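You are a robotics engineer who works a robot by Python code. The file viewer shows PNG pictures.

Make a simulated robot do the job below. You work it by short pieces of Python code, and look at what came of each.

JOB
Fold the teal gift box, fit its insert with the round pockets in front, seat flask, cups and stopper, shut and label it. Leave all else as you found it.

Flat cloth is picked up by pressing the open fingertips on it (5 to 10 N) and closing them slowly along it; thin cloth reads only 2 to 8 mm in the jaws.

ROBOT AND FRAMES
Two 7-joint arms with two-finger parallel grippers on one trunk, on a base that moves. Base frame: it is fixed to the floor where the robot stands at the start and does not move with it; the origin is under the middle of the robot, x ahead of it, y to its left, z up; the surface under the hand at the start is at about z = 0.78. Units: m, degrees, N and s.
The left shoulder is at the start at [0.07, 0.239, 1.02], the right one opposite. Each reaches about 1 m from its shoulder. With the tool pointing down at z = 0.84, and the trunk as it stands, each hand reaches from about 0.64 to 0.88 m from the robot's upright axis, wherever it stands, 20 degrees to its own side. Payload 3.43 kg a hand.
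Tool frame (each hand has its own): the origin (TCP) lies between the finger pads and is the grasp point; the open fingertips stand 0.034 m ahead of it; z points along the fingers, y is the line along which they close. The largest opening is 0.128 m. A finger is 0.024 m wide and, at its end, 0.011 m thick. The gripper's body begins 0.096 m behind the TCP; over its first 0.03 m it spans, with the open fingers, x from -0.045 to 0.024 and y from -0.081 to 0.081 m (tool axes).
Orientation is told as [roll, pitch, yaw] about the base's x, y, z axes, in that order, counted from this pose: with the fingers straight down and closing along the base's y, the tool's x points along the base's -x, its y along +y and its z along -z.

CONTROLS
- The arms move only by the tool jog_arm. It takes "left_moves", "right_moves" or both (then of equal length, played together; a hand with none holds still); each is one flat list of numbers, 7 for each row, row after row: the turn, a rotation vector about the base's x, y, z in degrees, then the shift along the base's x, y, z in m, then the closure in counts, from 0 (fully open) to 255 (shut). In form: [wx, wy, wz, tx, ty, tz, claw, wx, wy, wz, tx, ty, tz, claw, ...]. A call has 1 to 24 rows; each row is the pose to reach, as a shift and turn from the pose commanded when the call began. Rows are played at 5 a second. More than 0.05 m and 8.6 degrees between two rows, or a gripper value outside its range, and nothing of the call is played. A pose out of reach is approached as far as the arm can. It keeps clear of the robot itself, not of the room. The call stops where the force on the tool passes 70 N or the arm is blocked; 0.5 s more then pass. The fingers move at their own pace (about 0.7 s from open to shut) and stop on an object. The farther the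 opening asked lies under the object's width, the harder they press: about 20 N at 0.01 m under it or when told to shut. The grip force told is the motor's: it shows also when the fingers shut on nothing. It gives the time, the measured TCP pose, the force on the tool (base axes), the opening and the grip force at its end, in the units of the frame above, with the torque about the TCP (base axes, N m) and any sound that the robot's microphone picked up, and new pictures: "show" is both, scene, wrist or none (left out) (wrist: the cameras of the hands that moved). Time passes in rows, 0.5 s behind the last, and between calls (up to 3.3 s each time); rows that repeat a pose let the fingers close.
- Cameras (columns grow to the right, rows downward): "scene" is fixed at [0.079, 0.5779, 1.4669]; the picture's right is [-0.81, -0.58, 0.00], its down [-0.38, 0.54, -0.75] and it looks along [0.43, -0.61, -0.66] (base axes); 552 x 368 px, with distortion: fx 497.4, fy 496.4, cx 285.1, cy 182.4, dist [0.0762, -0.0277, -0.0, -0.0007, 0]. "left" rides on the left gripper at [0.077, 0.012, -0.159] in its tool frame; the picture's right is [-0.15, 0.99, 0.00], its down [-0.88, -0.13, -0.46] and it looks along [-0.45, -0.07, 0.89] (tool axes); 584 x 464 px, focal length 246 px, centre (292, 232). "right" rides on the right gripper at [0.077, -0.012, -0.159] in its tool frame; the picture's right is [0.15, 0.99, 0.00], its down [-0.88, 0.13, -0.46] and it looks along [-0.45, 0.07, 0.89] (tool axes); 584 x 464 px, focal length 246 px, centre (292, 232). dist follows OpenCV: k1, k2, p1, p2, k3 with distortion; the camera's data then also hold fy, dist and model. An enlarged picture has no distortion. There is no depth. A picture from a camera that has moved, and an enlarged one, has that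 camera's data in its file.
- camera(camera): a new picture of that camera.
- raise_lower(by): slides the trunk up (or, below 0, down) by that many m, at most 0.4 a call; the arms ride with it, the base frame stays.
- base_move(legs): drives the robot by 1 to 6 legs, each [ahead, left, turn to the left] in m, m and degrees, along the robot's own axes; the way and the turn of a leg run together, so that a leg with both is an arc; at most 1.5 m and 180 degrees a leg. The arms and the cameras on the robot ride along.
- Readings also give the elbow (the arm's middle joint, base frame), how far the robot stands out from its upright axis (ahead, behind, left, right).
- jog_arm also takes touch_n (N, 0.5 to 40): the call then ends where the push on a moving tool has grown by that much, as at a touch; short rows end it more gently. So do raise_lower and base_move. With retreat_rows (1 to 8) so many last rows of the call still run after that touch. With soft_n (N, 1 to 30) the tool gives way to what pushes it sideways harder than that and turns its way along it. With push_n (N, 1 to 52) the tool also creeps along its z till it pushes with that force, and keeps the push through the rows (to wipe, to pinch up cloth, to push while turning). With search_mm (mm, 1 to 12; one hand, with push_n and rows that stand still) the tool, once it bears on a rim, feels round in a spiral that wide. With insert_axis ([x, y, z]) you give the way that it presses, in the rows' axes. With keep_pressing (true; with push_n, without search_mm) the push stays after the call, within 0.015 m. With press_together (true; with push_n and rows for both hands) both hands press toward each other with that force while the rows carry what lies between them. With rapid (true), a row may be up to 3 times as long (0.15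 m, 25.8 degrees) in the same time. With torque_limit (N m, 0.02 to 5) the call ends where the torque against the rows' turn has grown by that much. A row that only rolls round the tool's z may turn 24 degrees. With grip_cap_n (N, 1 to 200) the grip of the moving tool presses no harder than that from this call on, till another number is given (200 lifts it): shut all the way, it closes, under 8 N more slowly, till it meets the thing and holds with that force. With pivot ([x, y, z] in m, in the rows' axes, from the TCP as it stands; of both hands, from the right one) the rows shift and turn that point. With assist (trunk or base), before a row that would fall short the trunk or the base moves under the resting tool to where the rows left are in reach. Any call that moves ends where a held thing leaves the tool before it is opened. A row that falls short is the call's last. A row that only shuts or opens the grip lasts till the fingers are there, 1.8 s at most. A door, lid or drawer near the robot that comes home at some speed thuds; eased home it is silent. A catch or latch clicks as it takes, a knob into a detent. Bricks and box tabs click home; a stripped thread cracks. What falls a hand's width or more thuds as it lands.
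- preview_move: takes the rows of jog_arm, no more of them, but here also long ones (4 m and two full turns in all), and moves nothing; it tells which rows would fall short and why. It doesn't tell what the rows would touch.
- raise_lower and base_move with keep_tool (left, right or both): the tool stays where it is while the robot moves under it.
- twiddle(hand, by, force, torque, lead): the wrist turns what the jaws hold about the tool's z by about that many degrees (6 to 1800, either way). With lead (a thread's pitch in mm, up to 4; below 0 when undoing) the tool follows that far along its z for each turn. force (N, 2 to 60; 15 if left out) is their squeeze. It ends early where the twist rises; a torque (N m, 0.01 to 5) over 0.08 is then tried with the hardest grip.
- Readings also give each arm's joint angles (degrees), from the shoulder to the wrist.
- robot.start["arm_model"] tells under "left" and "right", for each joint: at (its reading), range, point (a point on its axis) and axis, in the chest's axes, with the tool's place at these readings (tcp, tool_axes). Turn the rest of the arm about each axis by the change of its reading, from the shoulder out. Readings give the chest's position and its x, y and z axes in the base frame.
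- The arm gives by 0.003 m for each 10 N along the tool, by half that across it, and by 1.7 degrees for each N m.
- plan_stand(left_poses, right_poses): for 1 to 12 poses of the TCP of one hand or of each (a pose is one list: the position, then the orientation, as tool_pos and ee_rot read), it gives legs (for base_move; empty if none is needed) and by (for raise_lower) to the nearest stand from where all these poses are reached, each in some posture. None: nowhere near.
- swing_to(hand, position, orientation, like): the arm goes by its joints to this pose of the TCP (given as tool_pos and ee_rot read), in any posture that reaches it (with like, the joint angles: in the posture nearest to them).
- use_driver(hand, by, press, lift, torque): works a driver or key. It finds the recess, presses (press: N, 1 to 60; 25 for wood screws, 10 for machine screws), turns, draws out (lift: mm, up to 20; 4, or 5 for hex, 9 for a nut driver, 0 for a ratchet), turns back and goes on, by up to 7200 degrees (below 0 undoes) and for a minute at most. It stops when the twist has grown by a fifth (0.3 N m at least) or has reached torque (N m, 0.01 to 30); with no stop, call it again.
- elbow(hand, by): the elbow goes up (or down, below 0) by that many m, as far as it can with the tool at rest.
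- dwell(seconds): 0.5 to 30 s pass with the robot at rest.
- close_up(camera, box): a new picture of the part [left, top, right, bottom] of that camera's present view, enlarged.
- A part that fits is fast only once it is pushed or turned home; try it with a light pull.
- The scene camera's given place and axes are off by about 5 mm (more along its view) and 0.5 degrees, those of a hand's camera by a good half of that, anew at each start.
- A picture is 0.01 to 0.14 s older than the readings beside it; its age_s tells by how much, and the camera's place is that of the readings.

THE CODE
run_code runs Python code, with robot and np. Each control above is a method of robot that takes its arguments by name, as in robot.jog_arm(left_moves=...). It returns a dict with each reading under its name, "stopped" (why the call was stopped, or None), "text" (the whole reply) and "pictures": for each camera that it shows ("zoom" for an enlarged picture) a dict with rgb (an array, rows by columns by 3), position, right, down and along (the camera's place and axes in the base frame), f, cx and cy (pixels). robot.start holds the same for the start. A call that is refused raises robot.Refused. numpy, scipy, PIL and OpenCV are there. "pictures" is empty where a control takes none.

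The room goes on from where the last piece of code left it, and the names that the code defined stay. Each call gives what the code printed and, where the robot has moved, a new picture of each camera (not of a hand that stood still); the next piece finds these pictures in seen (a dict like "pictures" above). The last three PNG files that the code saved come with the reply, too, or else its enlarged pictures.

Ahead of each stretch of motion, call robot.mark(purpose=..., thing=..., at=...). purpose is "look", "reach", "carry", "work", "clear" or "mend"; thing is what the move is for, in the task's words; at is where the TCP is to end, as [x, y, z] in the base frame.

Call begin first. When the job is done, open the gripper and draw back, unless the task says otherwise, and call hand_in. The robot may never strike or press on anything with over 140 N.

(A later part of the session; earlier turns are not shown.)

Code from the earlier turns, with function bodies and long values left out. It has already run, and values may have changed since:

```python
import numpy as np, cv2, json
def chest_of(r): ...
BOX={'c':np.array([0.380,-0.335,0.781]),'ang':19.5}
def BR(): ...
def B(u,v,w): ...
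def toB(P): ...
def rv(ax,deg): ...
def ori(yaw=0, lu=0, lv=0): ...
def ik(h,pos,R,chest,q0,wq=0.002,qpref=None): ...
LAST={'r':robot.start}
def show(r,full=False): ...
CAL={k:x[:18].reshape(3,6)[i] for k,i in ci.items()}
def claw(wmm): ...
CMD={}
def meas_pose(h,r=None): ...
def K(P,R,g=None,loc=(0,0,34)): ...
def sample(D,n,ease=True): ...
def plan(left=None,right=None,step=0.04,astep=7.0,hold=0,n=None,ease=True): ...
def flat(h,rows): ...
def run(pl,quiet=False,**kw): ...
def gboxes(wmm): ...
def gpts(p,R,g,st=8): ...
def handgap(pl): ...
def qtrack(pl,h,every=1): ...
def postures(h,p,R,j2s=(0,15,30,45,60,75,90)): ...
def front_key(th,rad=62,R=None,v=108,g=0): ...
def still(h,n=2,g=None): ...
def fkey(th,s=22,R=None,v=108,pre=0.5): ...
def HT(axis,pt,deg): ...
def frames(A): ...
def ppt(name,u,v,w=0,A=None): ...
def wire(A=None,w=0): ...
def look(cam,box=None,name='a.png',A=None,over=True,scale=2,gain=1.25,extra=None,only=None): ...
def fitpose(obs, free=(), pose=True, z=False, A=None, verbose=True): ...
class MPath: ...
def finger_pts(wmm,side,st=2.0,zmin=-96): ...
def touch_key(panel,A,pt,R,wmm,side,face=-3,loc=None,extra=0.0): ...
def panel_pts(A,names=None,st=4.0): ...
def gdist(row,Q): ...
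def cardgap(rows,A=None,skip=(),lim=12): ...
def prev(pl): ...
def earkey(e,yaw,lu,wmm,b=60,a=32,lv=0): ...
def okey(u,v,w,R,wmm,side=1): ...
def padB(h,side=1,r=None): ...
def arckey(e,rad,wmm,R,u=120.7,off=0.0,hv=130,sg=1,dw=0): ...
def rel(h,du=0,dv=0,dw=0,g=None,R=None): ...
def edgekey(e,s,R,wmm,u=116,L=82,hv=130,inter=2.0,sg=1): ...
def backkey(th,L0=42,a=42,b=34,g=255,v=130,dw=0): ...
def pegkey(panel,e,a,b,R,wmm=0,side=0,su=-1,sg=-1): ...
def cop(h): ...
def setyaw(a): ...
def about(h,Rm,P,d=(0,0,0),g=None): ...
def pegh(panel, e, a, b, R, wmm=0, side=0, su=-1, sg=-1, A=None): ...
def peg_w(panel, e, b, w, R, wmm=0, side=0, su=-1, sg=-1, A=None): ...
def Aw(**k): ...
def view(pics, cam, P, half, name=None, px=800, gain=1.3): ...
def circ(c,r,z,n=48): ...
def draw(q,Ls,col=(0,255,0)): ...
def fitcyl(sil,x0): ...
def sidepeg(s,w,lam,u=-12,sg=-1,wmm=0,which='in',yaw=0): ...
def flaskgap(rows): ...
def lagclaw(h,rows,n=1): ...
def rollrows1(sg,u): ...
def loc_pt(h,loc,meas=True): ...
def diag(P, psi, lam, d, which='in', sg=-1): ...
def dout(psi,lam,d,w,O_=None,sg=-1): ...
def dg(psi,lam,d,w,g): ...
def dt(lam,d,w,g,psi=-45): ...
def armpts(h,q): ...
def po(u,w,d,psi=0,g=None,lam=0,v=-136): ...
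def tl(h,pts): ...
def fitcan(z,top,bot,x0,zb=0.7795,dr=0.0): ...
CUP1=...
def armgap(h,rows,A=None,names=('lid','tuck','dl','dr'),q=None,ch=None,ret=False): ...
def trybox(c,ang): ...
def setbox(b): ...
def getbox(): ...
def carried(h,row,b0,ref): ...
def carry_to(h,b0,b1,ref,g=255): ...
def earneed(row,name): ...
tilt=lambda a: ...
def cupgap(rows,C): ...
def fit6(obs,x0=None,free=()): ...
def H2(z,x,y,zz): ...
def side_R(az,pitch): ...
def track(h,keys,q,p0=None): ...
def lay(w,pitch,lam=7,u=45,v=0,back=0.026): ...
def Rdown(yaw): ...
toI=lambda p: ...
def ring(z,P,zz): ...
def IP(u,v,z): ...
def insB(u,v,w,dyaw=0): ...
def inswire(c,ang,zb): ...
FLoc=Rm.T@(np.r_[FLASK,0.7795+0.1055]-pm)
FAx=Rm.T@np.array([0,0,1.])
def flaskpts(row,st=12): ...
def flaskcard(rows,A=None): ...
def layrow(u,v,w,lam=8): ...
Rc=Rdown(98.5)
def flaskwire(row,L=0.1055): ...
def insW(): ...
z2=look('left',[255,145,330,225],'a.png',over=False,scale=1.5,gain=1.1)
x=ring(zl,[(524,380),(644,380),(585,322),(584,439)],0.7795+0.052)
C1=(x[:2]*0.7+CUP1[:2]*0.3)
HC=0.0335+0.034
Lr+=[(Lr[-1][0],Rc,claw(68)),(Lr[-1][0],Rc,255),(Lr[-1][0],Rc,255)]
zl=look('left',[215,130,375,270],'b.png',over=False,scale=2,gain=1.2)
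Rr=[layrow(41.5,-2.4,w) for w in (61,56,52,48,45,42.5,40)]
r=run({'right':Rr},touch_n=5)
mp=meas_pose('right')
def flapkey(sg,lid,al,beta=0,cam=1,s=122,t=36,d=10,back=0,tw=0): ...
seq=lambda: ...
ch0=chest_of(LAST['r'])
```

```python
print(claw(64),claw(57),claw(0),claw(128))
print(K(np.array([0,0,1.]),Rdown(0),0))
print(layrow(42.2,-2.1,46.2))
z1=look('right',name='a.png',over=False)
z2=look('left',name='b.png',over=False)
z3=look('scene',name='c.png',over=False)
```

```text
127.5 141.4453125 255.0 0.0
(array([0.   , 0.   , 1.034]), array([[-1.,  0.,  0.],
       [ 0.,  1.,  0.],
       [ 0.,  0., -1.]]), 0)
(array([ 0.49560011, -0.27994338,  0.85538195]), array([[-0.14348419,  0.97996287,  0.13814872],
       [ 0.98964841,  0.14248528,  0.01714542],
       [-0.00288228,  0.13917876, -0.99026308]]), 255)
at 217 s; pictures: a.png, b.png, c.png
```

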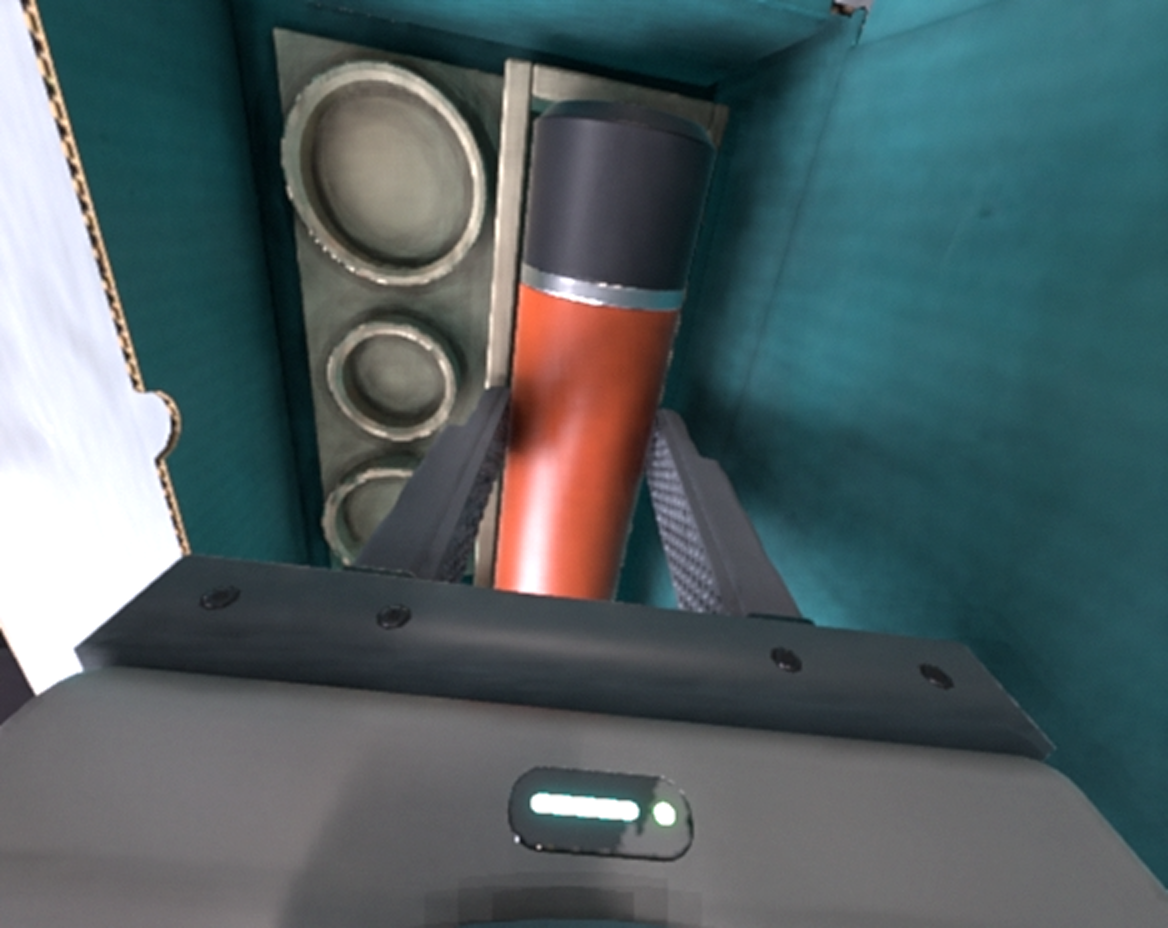

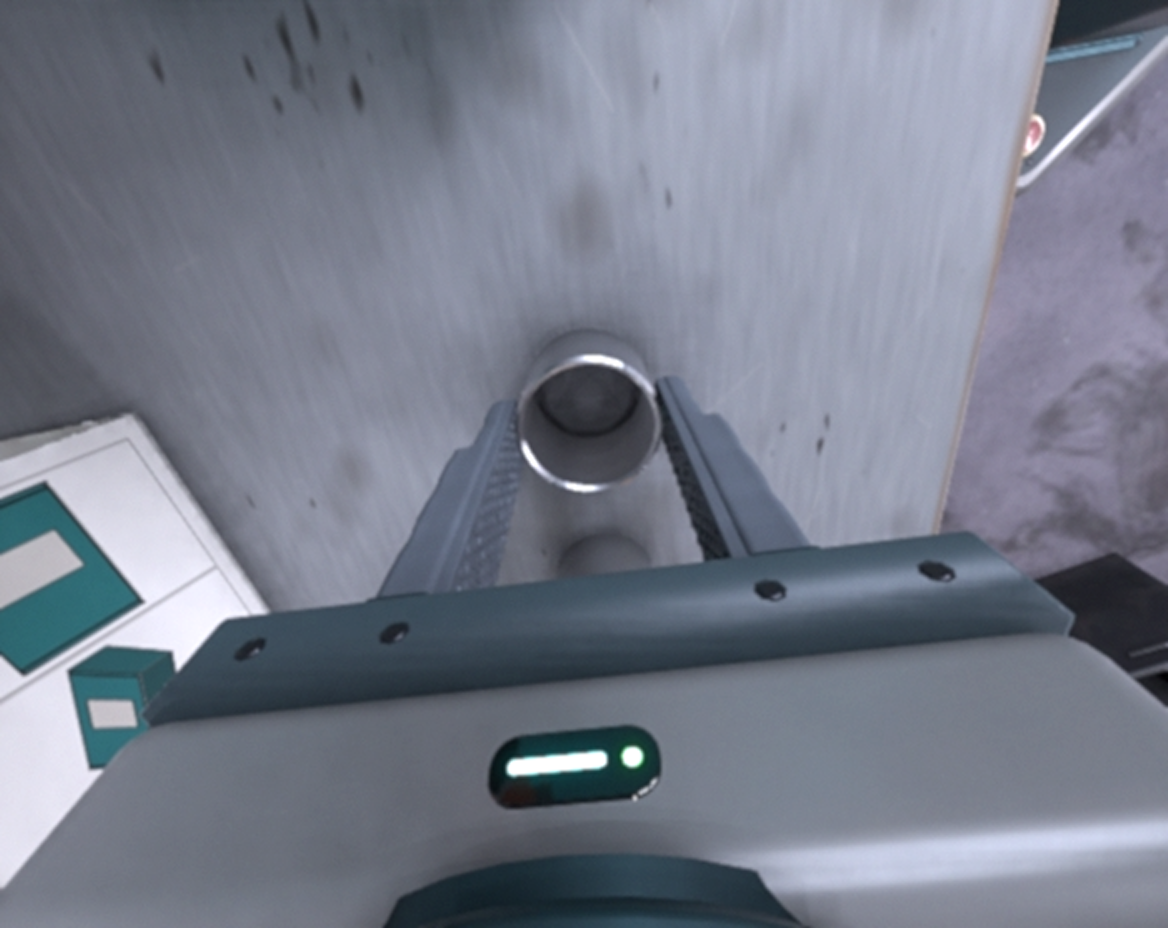

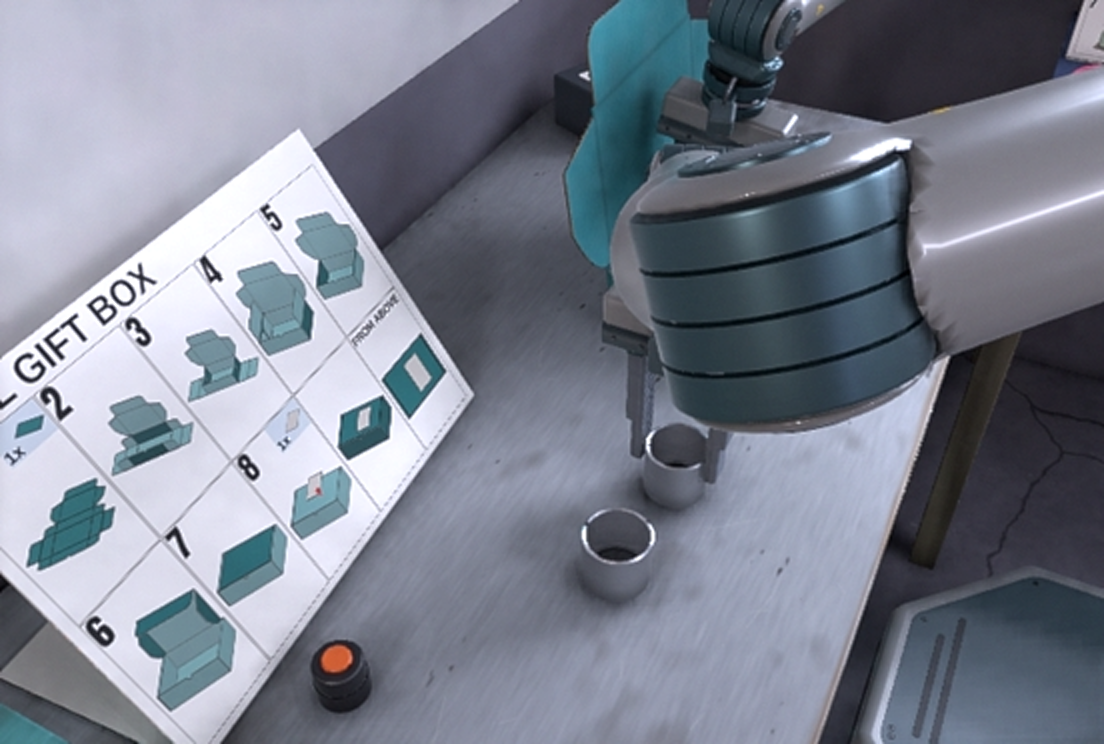

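```python
g=claw(65)
p,R=CMD['right']
up=-R[:,2]
rows=[(p,R,g)]*3+plan(right=[(p+up*0.03+np.array([0,0,0.0]),R,g),(p+up*0.05+np.array([0,0,0.065]),R,g)],ease=False,step=0.03)['right']
rows=[(a,b,g) for a,b,_ in rows]
cardgap(rows,lim=8);print(armgap('right',rows),handgap({'right':rows}))
print([toB(r_[0]).round() for r_ in rows])
```

```text
row 0 {'back': 3, 'lid': -2}
  row 1 {'back': 3, 'lid': -2}
  row 2 {'back': 3, 'lid': -2}
  row 3 {'back': 7, 'lid': 1}
  row 4 {'lid': 4}
[(60, 29, 0), (60, 29, 0), (60, 30, 0), (63, 29, 0), (68, 28, 0), (77, 27, 0), (91, 26, 0), (108, 25, 0)] [108, 108, 108, 108, 108, 109, 115, 127]
[array([38., -2., 73.]), array([38., -2., 73.]), array([38., -2., 73.]), array([36., -2., 90.]), array([ 34.,  -2., 108.]), array([ 33.,  -2., 134.]), array([ 32.,  -2., 161.]), array([ 32.,  -2., 188.])]
at 217 s; pictures: none, as the robot has not moved
```

```python
robot.mark(purpose='clear',thing='flask',at=rows[-1][0].tolist())
r=run({'right':rows})
zr=look('right',name='a.png',over=False,extra=insW())
```

```text
t 219.2 stopped: None
  left tcp [0.3552, 0.0148, 0.8476] rot [-0.1, 0.0, 98.3] tipB [-56.8 309.8  31.4] F_B [ 0.3 -0.5  0.8] w 0.057 g 20.0 q [85, 50, -116, 117, -108, 65, -19]
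  right tcp [0.4878, -0.2823, 0.9715] rot [8.0, -0.4, -81.8] tipB [ 35.1  -3.9 155.6] F_B [-0.   0.4  0.6] w 0.065 g 0.1 q [75, 21, -81, 105, -111, 96, -8]
  > right joints allow a turn about the tool's z of: [190.0, -170.0]
  > stops so far: 1, the hardest at 77 N
at 219 s; pictures: scene, right, a.png
```

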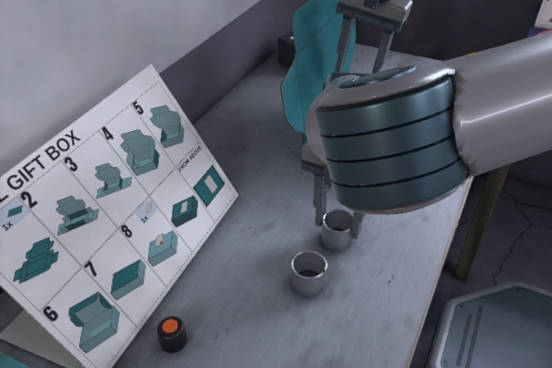

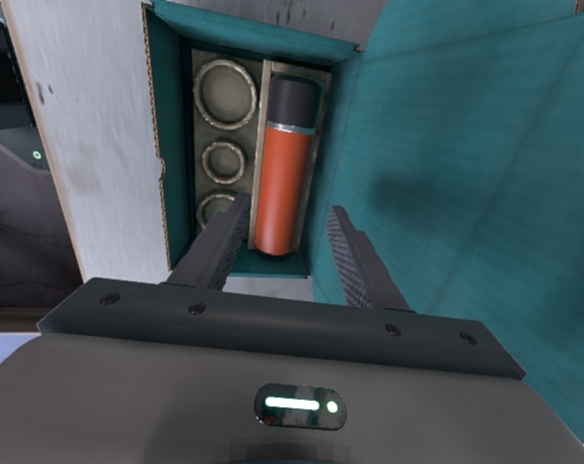

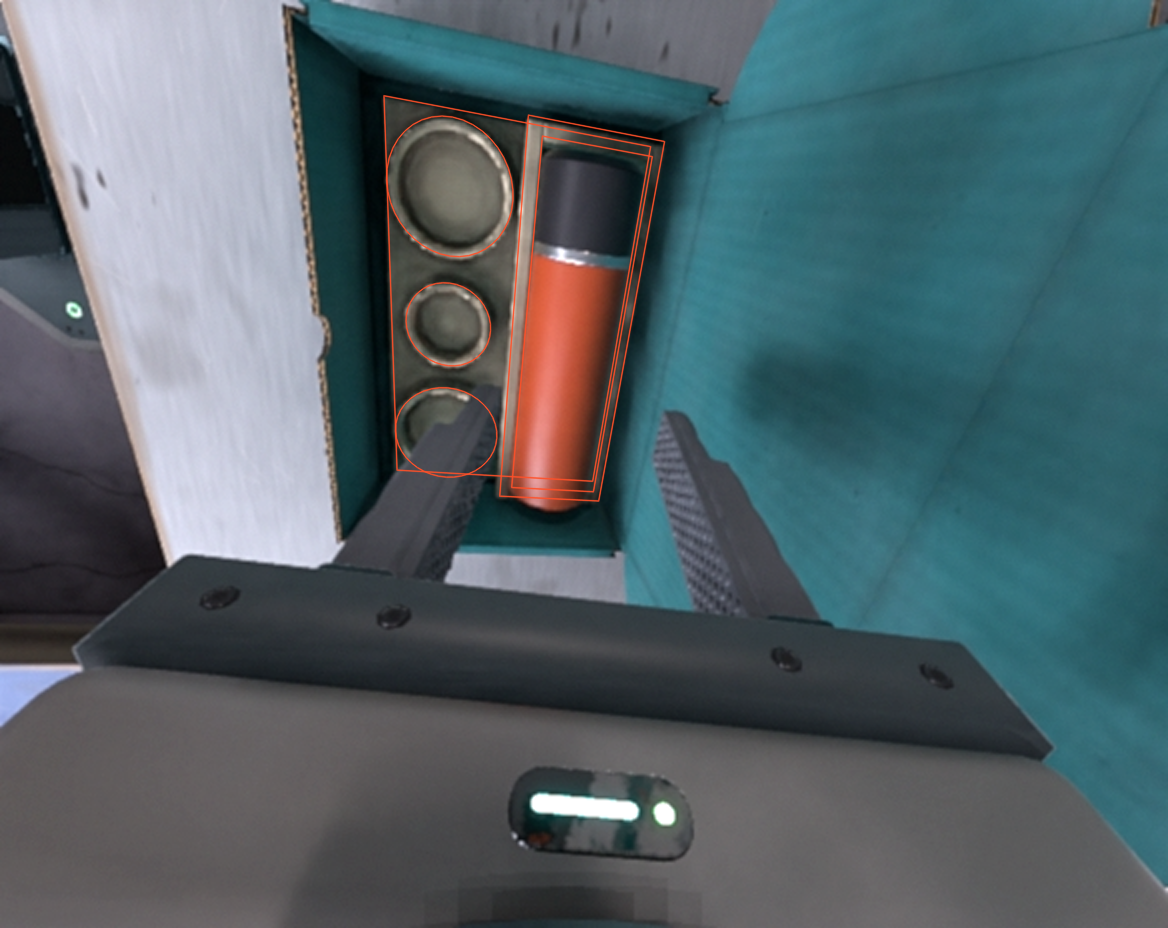

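```python
def cylB(c,ax,L,rad,n=(-1,1)):
    ax=np.array(ax,float);ax/=np.linalg.norm(ax);e1=np.cross(ax,[1,0,0]);e1/=np.linalg.norm(e1);e2=np.cross(ax,e1);t=np.linspace(0,2*np.pi,40,endpoint=False)
    return [np.array([B(*(np.array(c)+ax*L*s+rad*(np.cos(a)*e1+np.sin(a)*e2))) for a in t]) for s in n]
zr=look('right',[170,30,370,290],name='a.png',over=False,extra=cylB((44.2,-1.2,31.6),(0,1,0),105.5,28.6),gain=1.5)
zr2=look('right',[230,200,330,280],name='b.png',over=False,gain=1.8)
zr3=look('right',[250,45,350,125],name='c.png',over=False,gain=1.8)
```

```text
at 219 s; pictures: a.png, b.png, c.png
```

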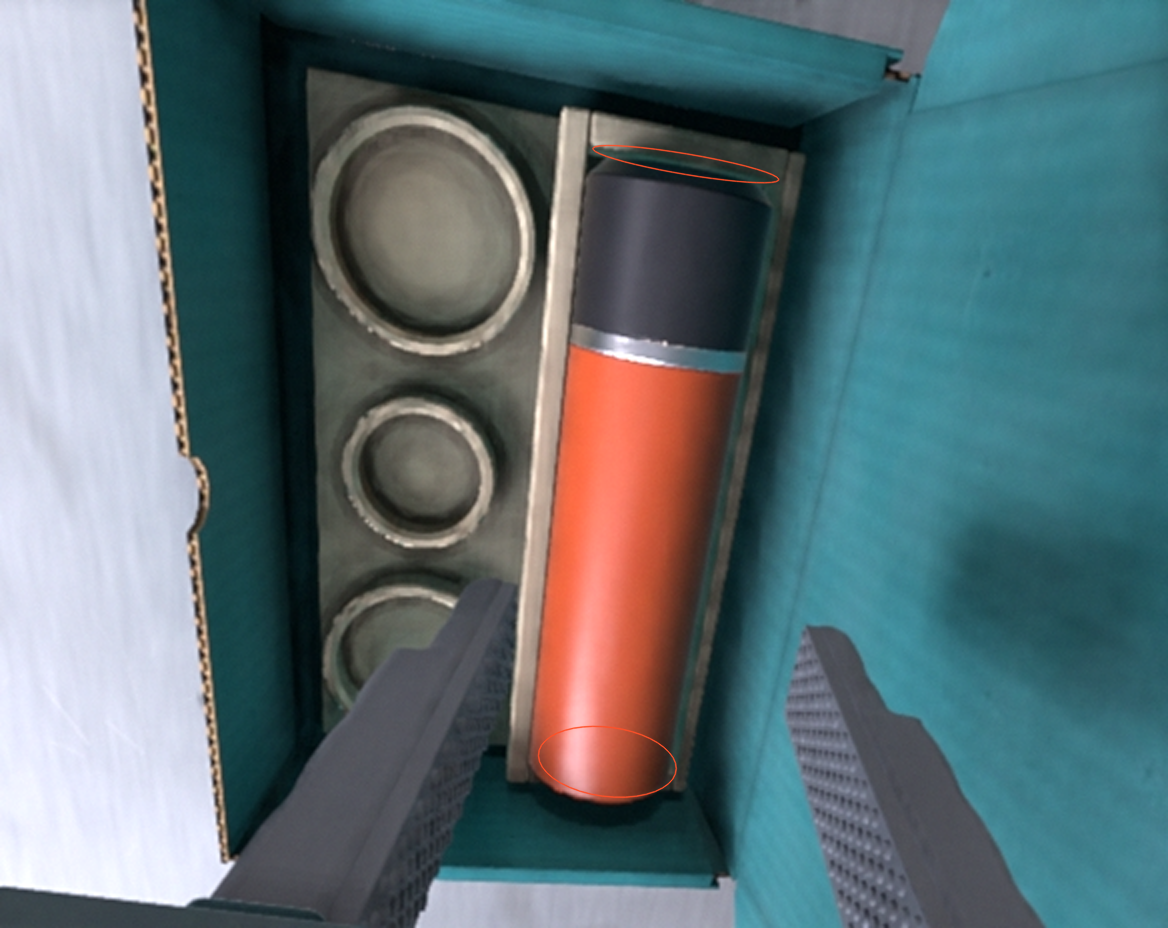

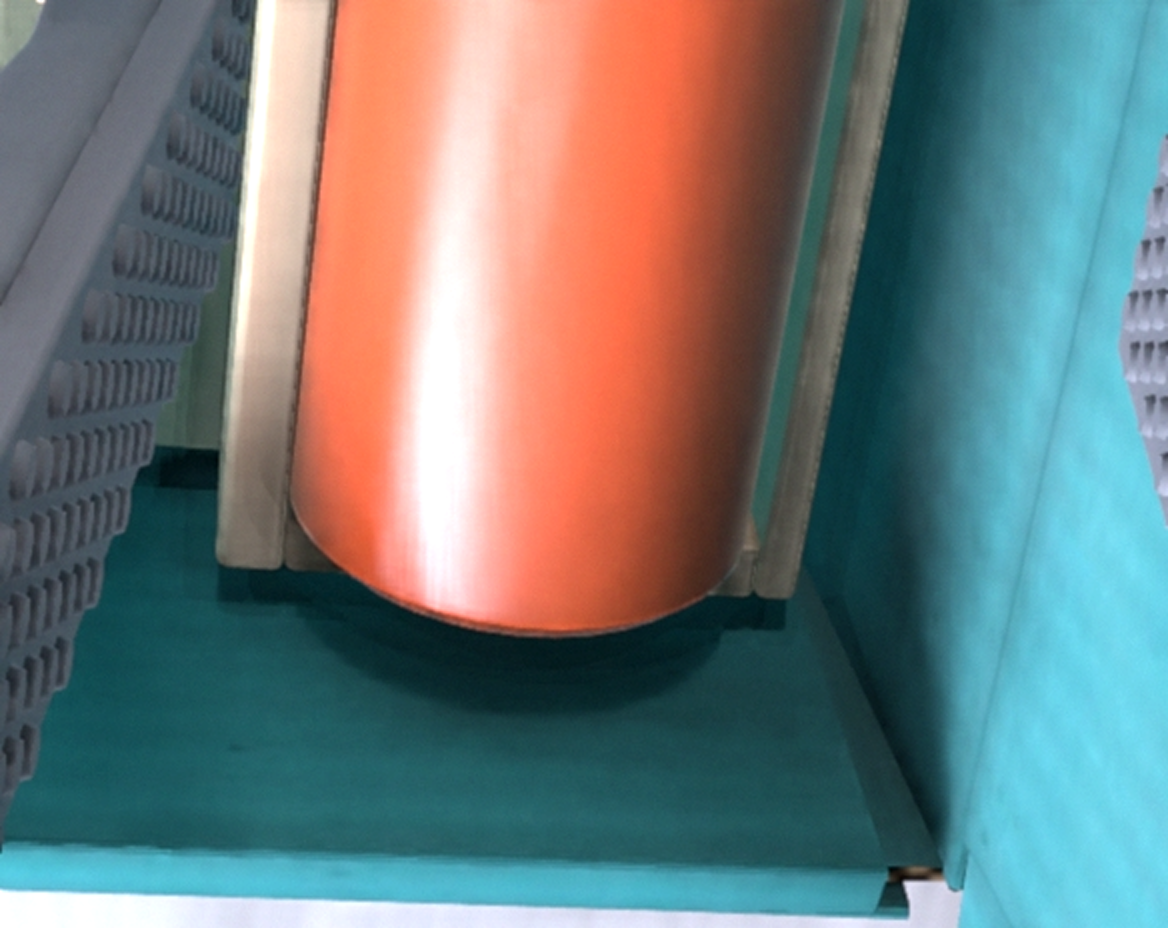

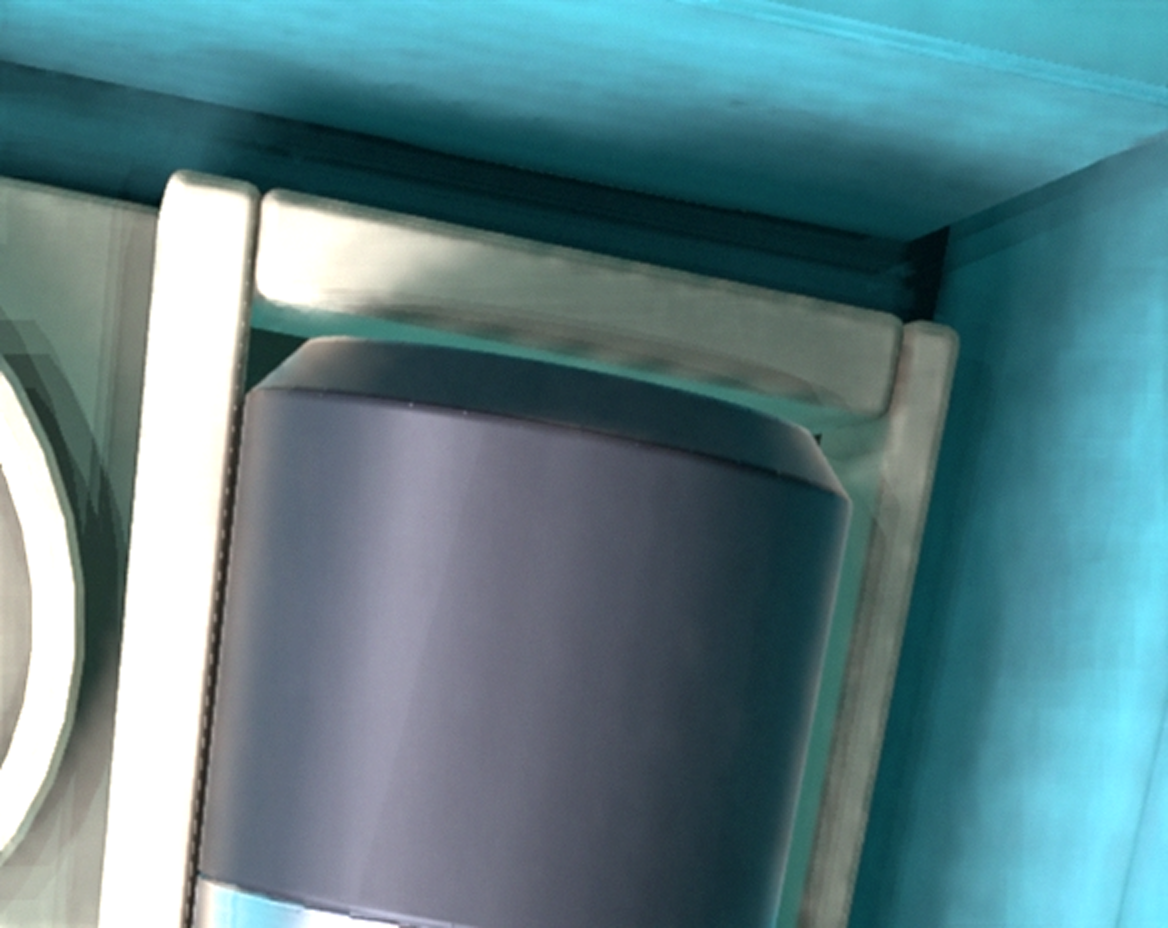

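```python
zl=look('left',[235,150,355,260],name='a.png',over=False,gain=1.3)
```

```text
at 219 s; pictures: a.png
```

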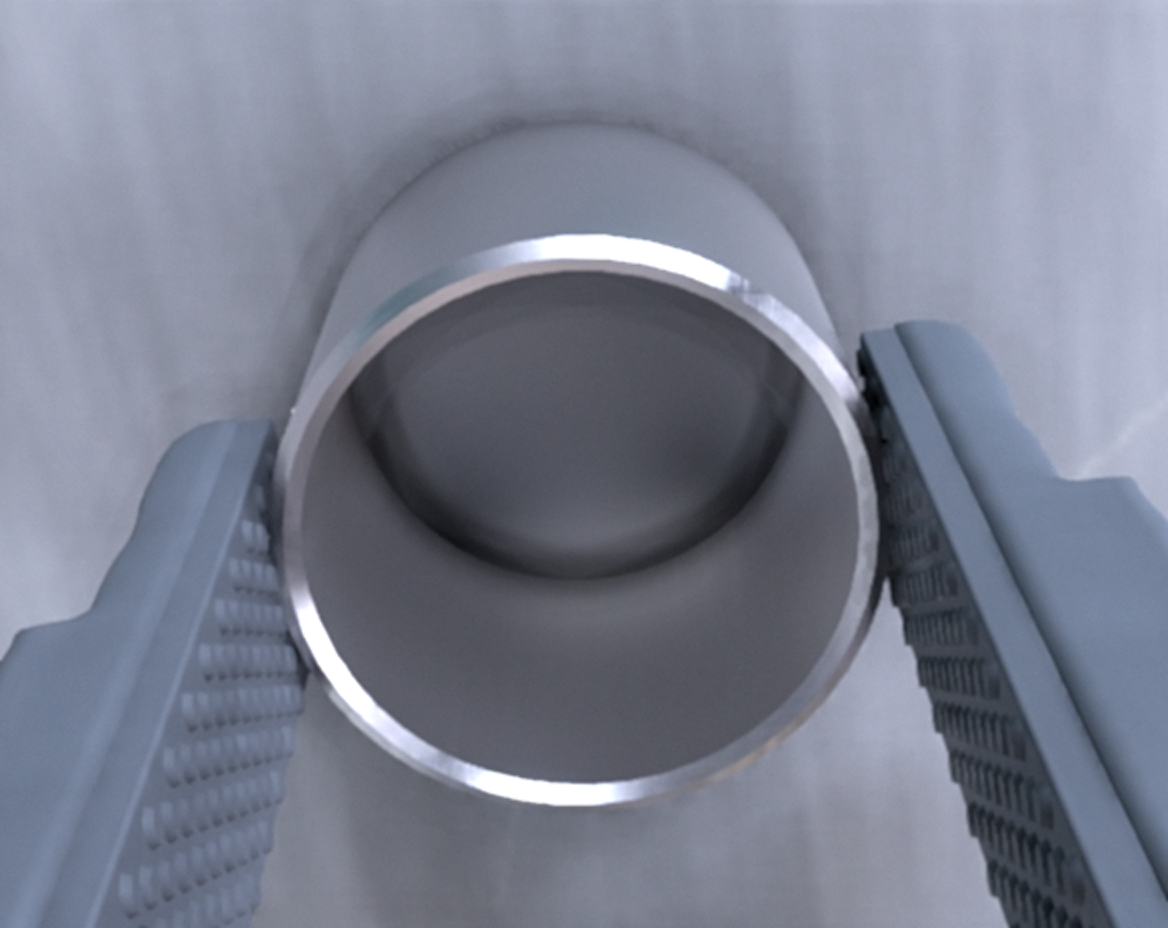

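```python
P=[(585,234),(400,300),(290,430),(283,560),(335,700),(450,785),(580,806),(720,779),(830,690),(878,530),(850,380),(740,278)]
for zz in (0.8295,0.8315,0.8335): print(zz,ring(zl,P,zz))
print('foot',ring(zl,[(580,123),(450,152),(370,228),(700,155),(785,228)],0.7815))
p,R=meas_pose('left');c=ring(zl,P,0.8315)
CL=R.T@(np.r_[c[:2],0.7795]-p);print('cup foot in tool',CL*1000)
print(toB(CMD['right'][0]),toB(p))
```

```text
0.8295 [0.35496888 0.01330879 0.02871166]
0.8315 [0.35499575 0.01244103 0.02838994]
0.8335 [0.35502262 0.01157328 0.02806822]
foot [0.35499197 0.01334473 0.0285496 ]
cup foot in tool [ 2.30477245  0.6614983  68.09894919]
[ 31.55233023  -1.97645139 187.72426626] [-56.89052171 309.75833507  65.4       ]
at 219 s; pictures: none, as the robot has not moved
```

```python
CL=R.T@(np.array([0.35498,0.01333,0.7795])-p);print(CL*1000)
Rc=ori(90)
def cuprow(u,v,w,g=255,loc=None,Rr=None):
    Rr=Rc if Rr is None else Rr
    return (B(u,v,w)-Rr@(CL if loc is None else loc),Rr,g)
f0=toB(np.array([0.35498,0.01333,0.7795]));print(f0)
PK={'r':(-33.7,-77.2),'m':(-33.7,-1.2),'l':(-33.7,74.8)}
kl=[cuprow(f0[0],f0[1],25),cuprow(f0[0]+3,f0[1]-35,85),cuprow(-45,195,112),cuprow(-36,-20,112),cuprow(-34,-62,98),cuprow(*PK['r'],70),cuprow(*PK['r'],42)]
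Rp=ori(-90)
kr=[(B(20,-150,205),Rp,None),(B(5,-345,215),Rp,None)]
pl=plan(left=kl,right=kr)
n=len(pl['left']);pr=plan(right=kr)['right'];print(n,len(pr))
pl['right']=pr+[pr[-1]]*(n-len(pr))
print(handgap(pl));cardgap(pl['left'],lim=10);cardgap(pl['right'],lim=10)
print(armgap('left',pl['left'],ret=True));print(armgap('right',pl['right']))
print(cupgap(pl['left'],(0.3437,0.1269,0.029,0.052)))
```

```text
[ 1.42284455  0.5487555  68.09914596]
[-57.32538503 308.33699982  -2.7       ]
14 10
[141, 156, 173, 175, 178, 177, 177, 177, 171, 150, 112, 80, 78, 88]
([(180, 26, 0), (190, 24, 0), (196, 23, 0), (176, 24, 0), (160, 25, 0), (147, 27, 0), (138, 29, 0), (136, 32, 0), (134, 36, 0), (133, 35, 0), (129, 30, 0), (119, 25, 0), (107, 24, 0), (103, 23, 0)], [[87, 50, -114, 118, -105, 68, -19], [89, 49, -112, 120, -102, 71, -18], [92, 47, -109, 121, -99, 74, -16], [92, 43, -108, 120, -97, 75, -12], [93, 38, -106, 119, -95, 77, -9], [92, 33, -105, 117, -95, 77, -5], [92, 27, -104, 115, -94, 77, -2], [91, 22, -104, 112, -94, 78, 0], [91, 17, -103, 108, -93, 78, 1], [90, 12, -102, 104, -93, 78, 2], [90, 7, -102, 99, -92, 78, 2], [88, 2, -102, 94, -93, 78, 2], [85, 1, -104, 91, -95, 76, 2], [84, 0, -105, 90, -97, 76, 1]])
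[(108, 20, 0), (107, 21, 0), (107, 22, 0), (113, 23, 0), (127, 24, 0), (148, 25, 0), (173, 25, 0), (202, 26, 0), (229, 27, 0), (243, 27, 0), (243, 27, 0), (243, 28, 0), (243, 28, 0), (243, 28, 0)]
72
at 219 s; pictures: none, as the robot has not moved
```

```python
robot.mark(purpose='carry',thing='cup 1 to its pocket',at=pl['left'][-1][0].tolist())
r=run(pl)
zl=look('left',[205,120,385,290],name='a.png',over=False,gain=1.4,extra=insW())
```

```text
t 223.4 stopped: None
  left tcp [0.4347, -0.36, 0.893] rot [0.0, -0.1, 98.3] tipB [-33.7 -72.6  76.8] F_B [-0.2 -0.6  0.3] w 0.057 g 20.0 q [86, 1, -107, 92, -95, 73, 2]
  right tcp [0.5133, -0.6227, 0.9984] rot [0.2, 0.2, -81.7] tipB [   5.4 -344.   182.2] F_B [-0.5  0.2  0.2] w 0.065 g 0.1 q [74, 61, -73, 109, -97, 94, -43]
  > left joints allow a turn about the tool's z of: [170.0, -170.0]
  > right joints allow a turn about the tool's z of: [210.0, -120.0]
  > stops so far: 1, the hardest at 77 N
at 223 s; pictures: scene, right, left, a.png
```

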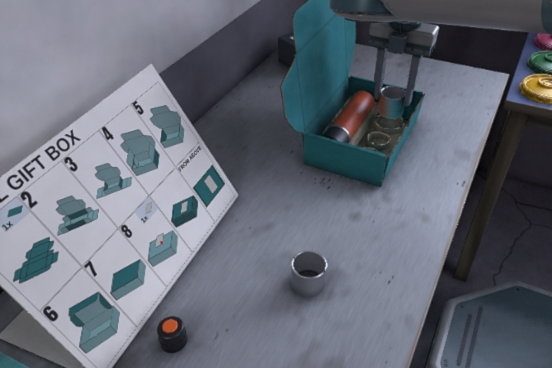

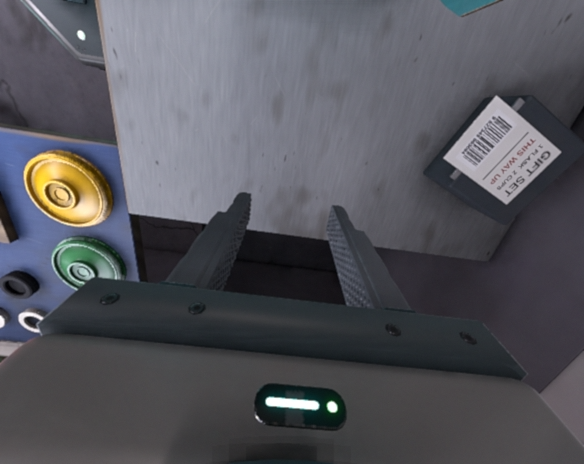

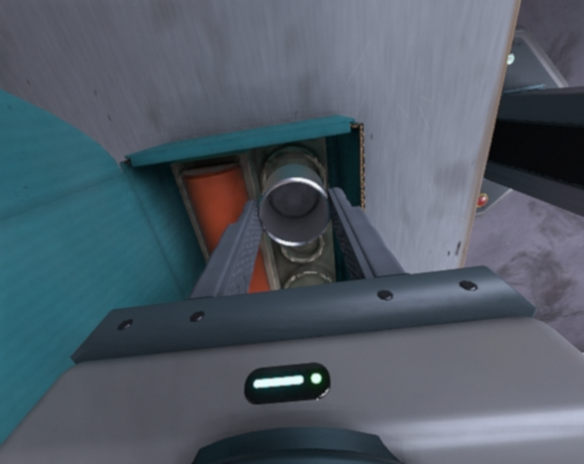

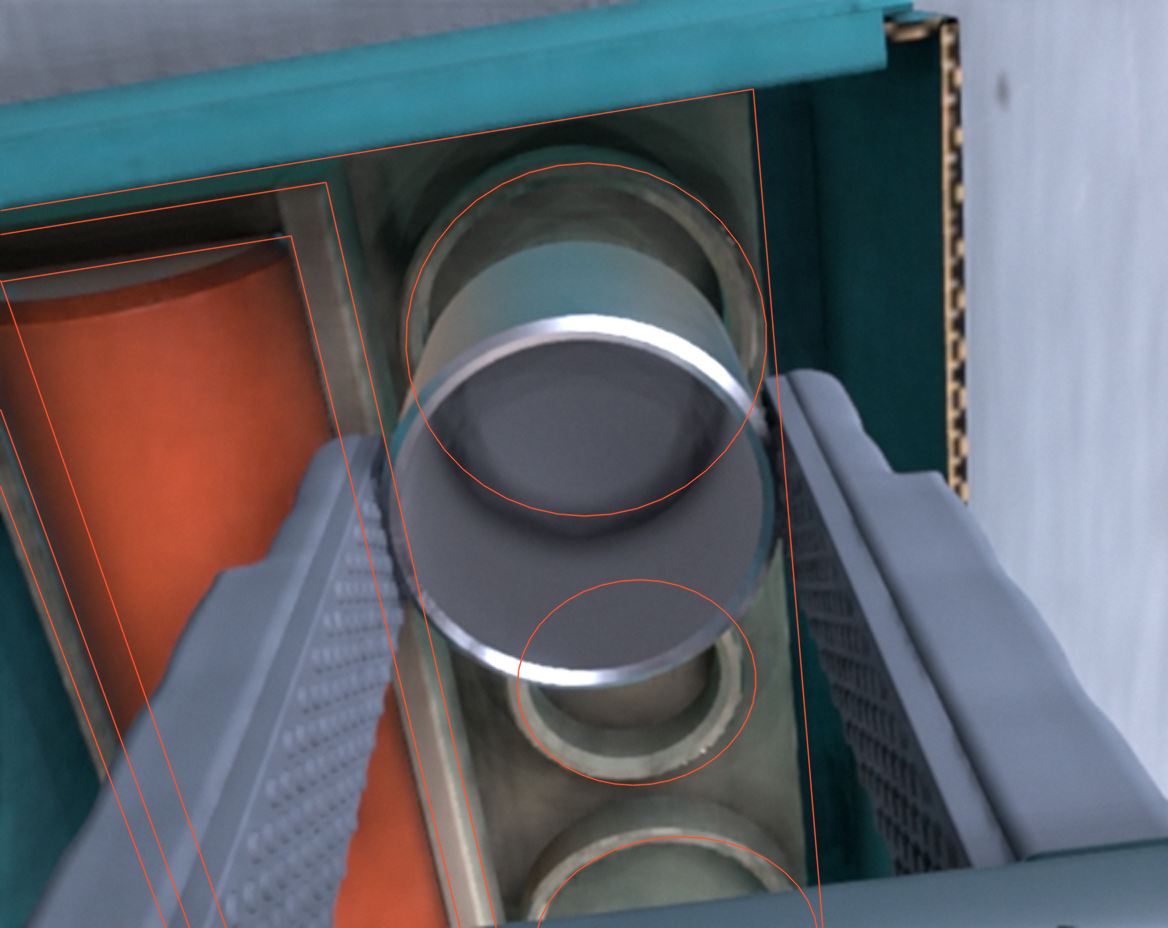

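```python
zl=look('left',[250,135,340,206],name='a.png',over=False,gain=2.2)
LAB1=look('right',[415,85,584,230],name='b.png',over=False,gain=1.1)
LABs=look('scene',[260,20,320,75],name='c.png',over=False,gain=1.3)
```

```text
at 223 s; pictures: a.png, b.png, c.png
```

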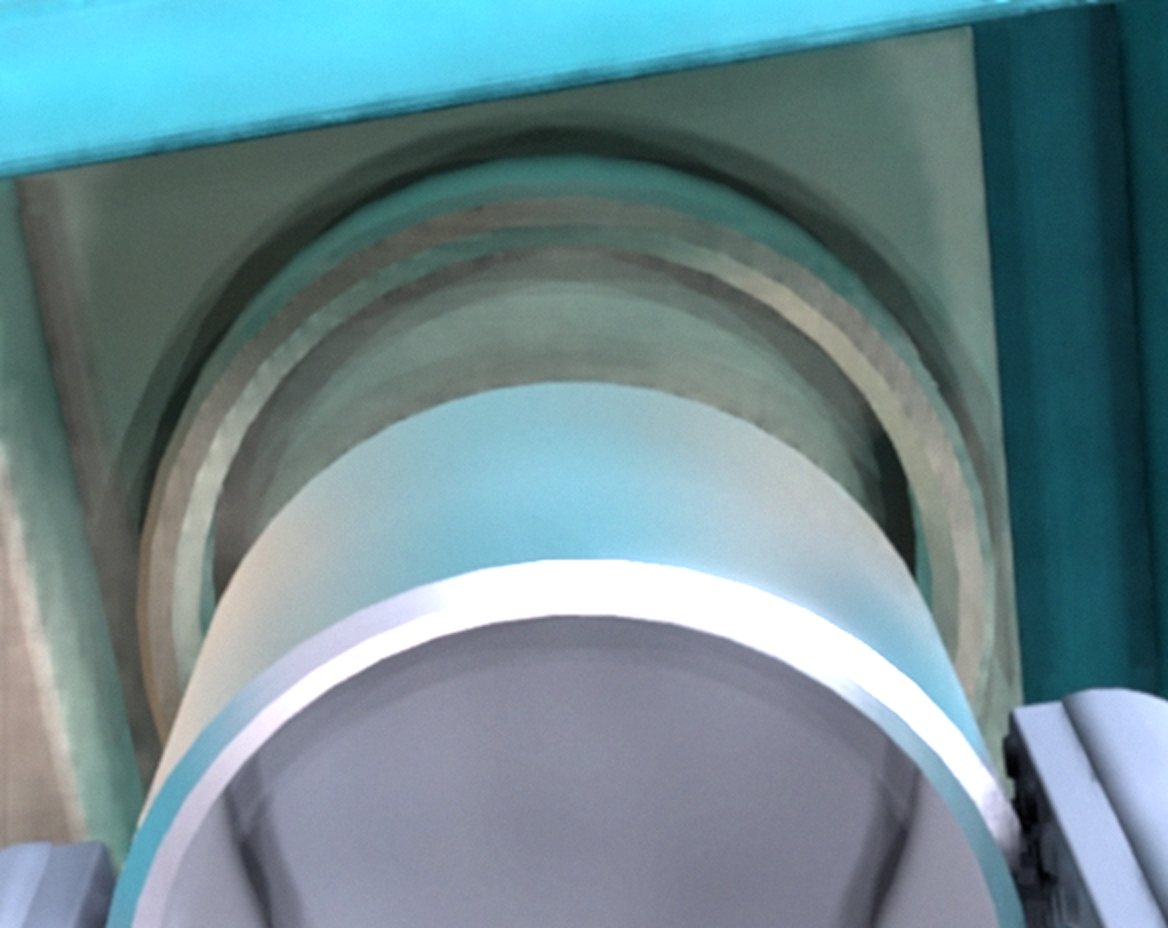

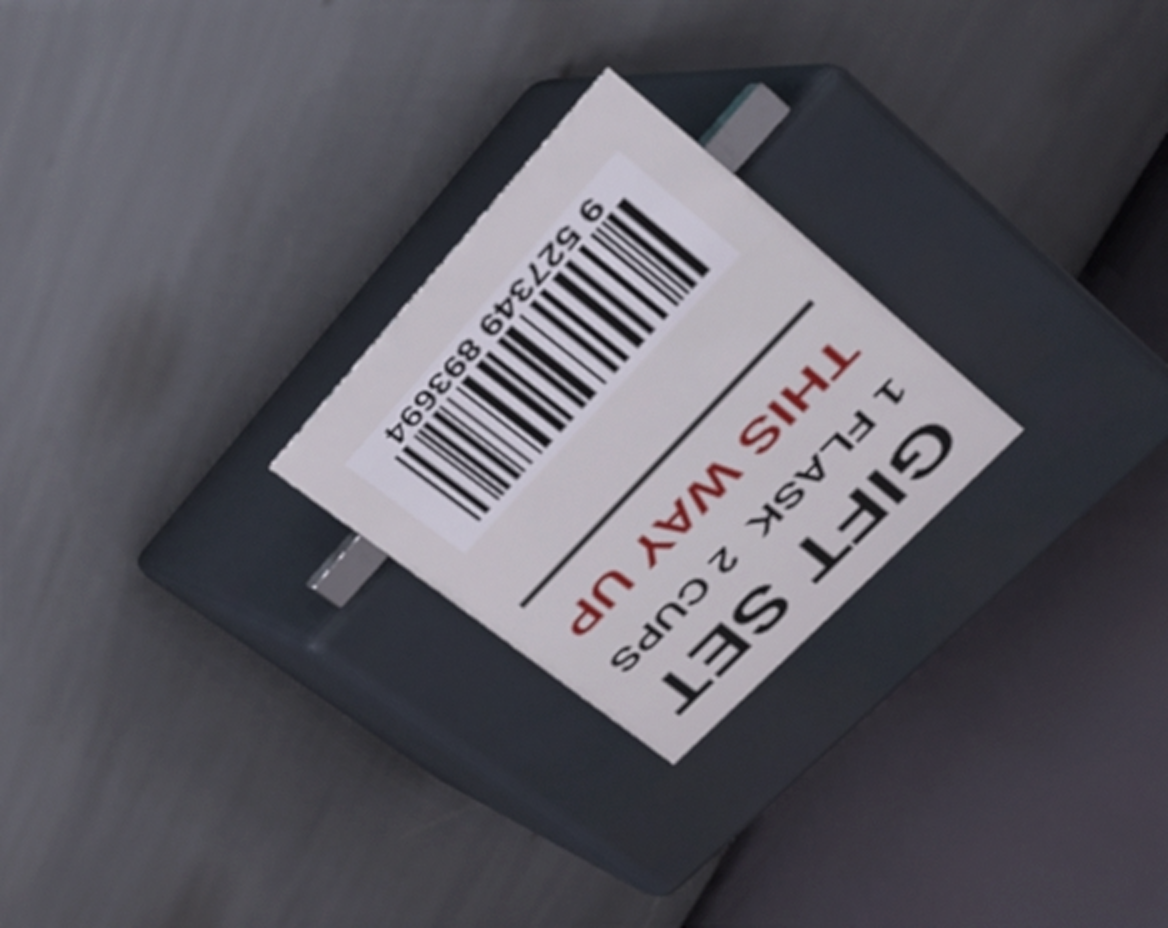

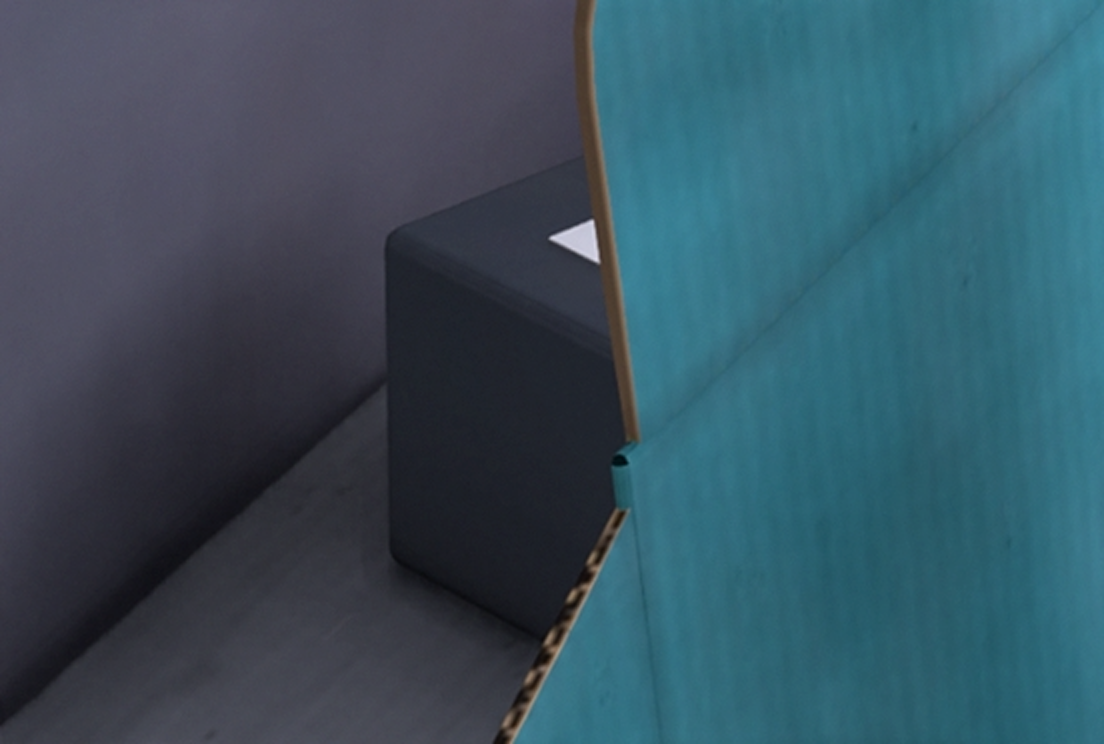

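```python
Pi=[(170,600),(190,490),(250,385),(340,296),(450,240),(570,225),(690,243),(800,293),(890,390),(945,500),(960,600)]
Po=[(150,600),(170,480),(235,360),(330,265),(440,213),(570,197),(700,218),(820,278),(915,380),(968,500),(982,590)]
for w in (17,19,21):
    zz=BOX['c'][2]+w/1000
    for PP in (Pi,Po):
        c=ring(zl,PP,zz);print(w,toB(np.r_[c[:2],zz]).round(1),round(c[2]*1000,1))
p,R=meas_pose('left');ft=p+R@CL;print('foot',toB(ft))
c=ring(zl,[(575,381),(430,410),(300,495),(720,410),(850,495)],ft[2]+0.002);print('foot seen',toB(np.r_[c[:2],ft[2]]),c[2])
```

```text
17 [-31.9 -77.7  17. ] 32.1
17 [-31.9 -78.1  17. ] 33.7
19 [-32.  -78.2  19. ] 31.8
19 [-32.  -78.7  19. ] 33.5
21 [-32.  -78.8  21. ] 31.6
21 [-32.1 -79.3  21. ] 33.2
foot [-34.21603178 -73.97772226  42.69847443]
foot seen [-31.92246342 -75.74521111  42.69847443] 0.027995596759315684
at 223 s; pictures: none, as the robot has not moved
```

```python
r=show(robot.dwell(seconds=0.5))
zl=look('left',[235,150,355,260],name='a.png',over=False,gain=1.3)
p,R=meas_pose('left');print(R.T@(np.array(zl['position'])-p))
```

```text
t 223.9 stopped: None
  left tcp [0.4347, -0.3601, 0.8931] rot [-0.1, -0.1, 98.3] tipB [-33.6 -72.7  76.9] F_B [0.2 0.6 0. ] w 0.057 g 20.2 q [86, 1, -107, 92, -95, 73, 2]
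  right tcp [0.5132, -0.6229, 0.9983] rot [0.2, 0.2, -81.7] tipB [   5.2 -344.2  182.1] F_B [0.9 0.2 0.4] w 0.065 g 0.1 q [74, 61, -73, 109, -97, 94, -43]
  > stops so far: 1, the hardest at 77 N
[ 0.07911328  0.00648642 -0.16003457]
at 224 s; pictures: scene, a.png
```

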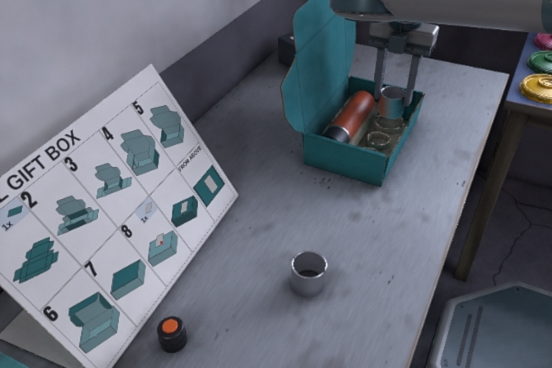

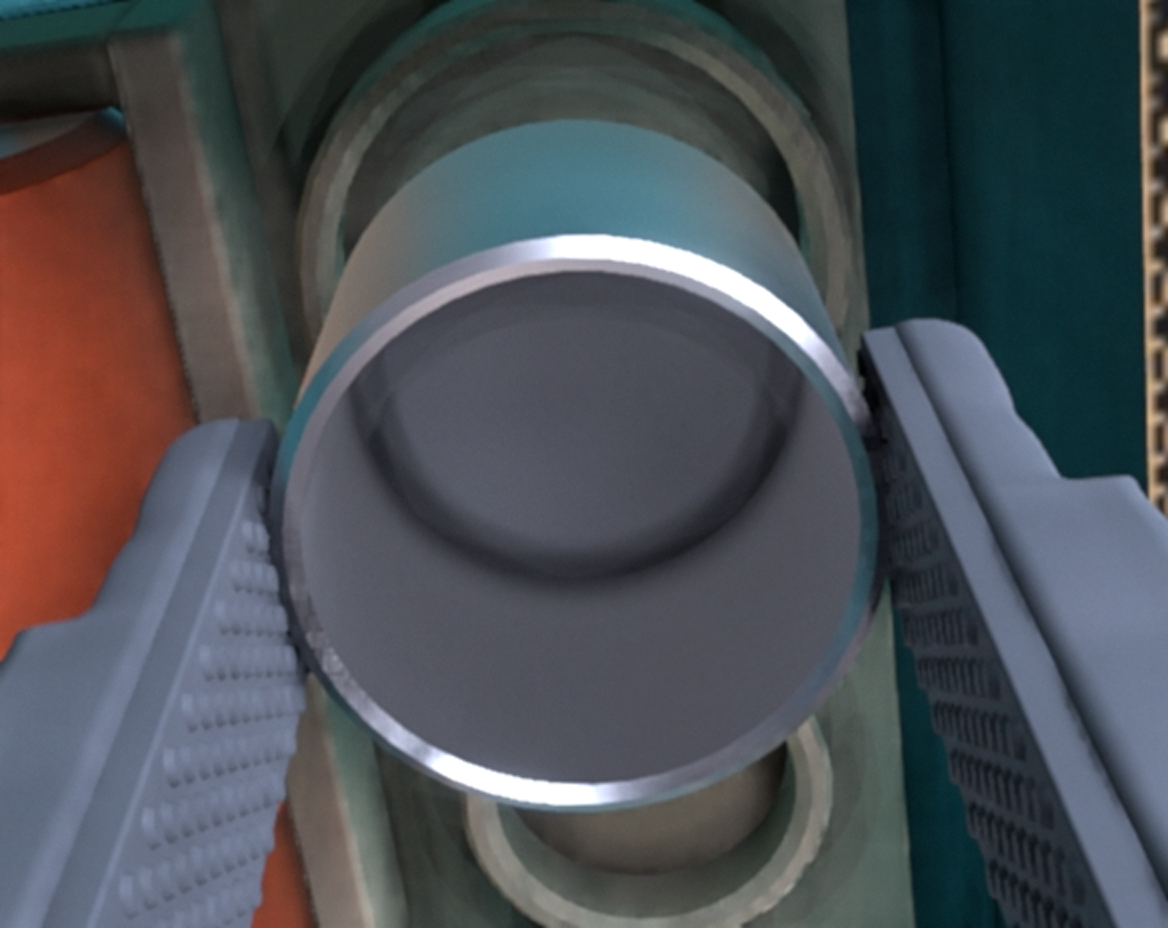

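```python
zt=p[2]-0.0181
c=ring(zl,P,zt);print('rim',toB(np.r_[c[:2],zt]),c[2],R.T@(np.r_[c[:2],zt]-p))
zf=p[2]-0.066
c=ring(zl,[(580,120),(450,150),(365,228),(700,151),(786,228)],zf);print('foot',toB(np.r_[c[:2],zf]),c[2])
print(CAL['left'], toB(CMD['left'][0]+CMD['left'][1]@CL))
raw=robot.camera(camera='left')['pictures']['left'];print(R.T@(np.array(raw['position'])-p),R.T@np.array(raw['along']),R.T@np.array(raw['right']))
```

```text
rim [-31.63727695 -75.20054008  92.8       ] 0.028651915382171877 [ 0.00245043 -0.0020171   0.0180993 ]
foot [-31.52897924 -75.24945897  44.9       ] 0.028679774355708353
[-0.00346673 -0.00028123 -0.00170549 -0.00631427  0.00150634  0.00179022] [-33.7 -77.2  42. ]
[ 0.07758868  0.00976869 -0.15865295] [-0.45133923 -0.06461771  0.88990322] [-0.14633643  0.98923462 -0.00227114]
at 224 s; pictures: none, as the robot has not moved
```

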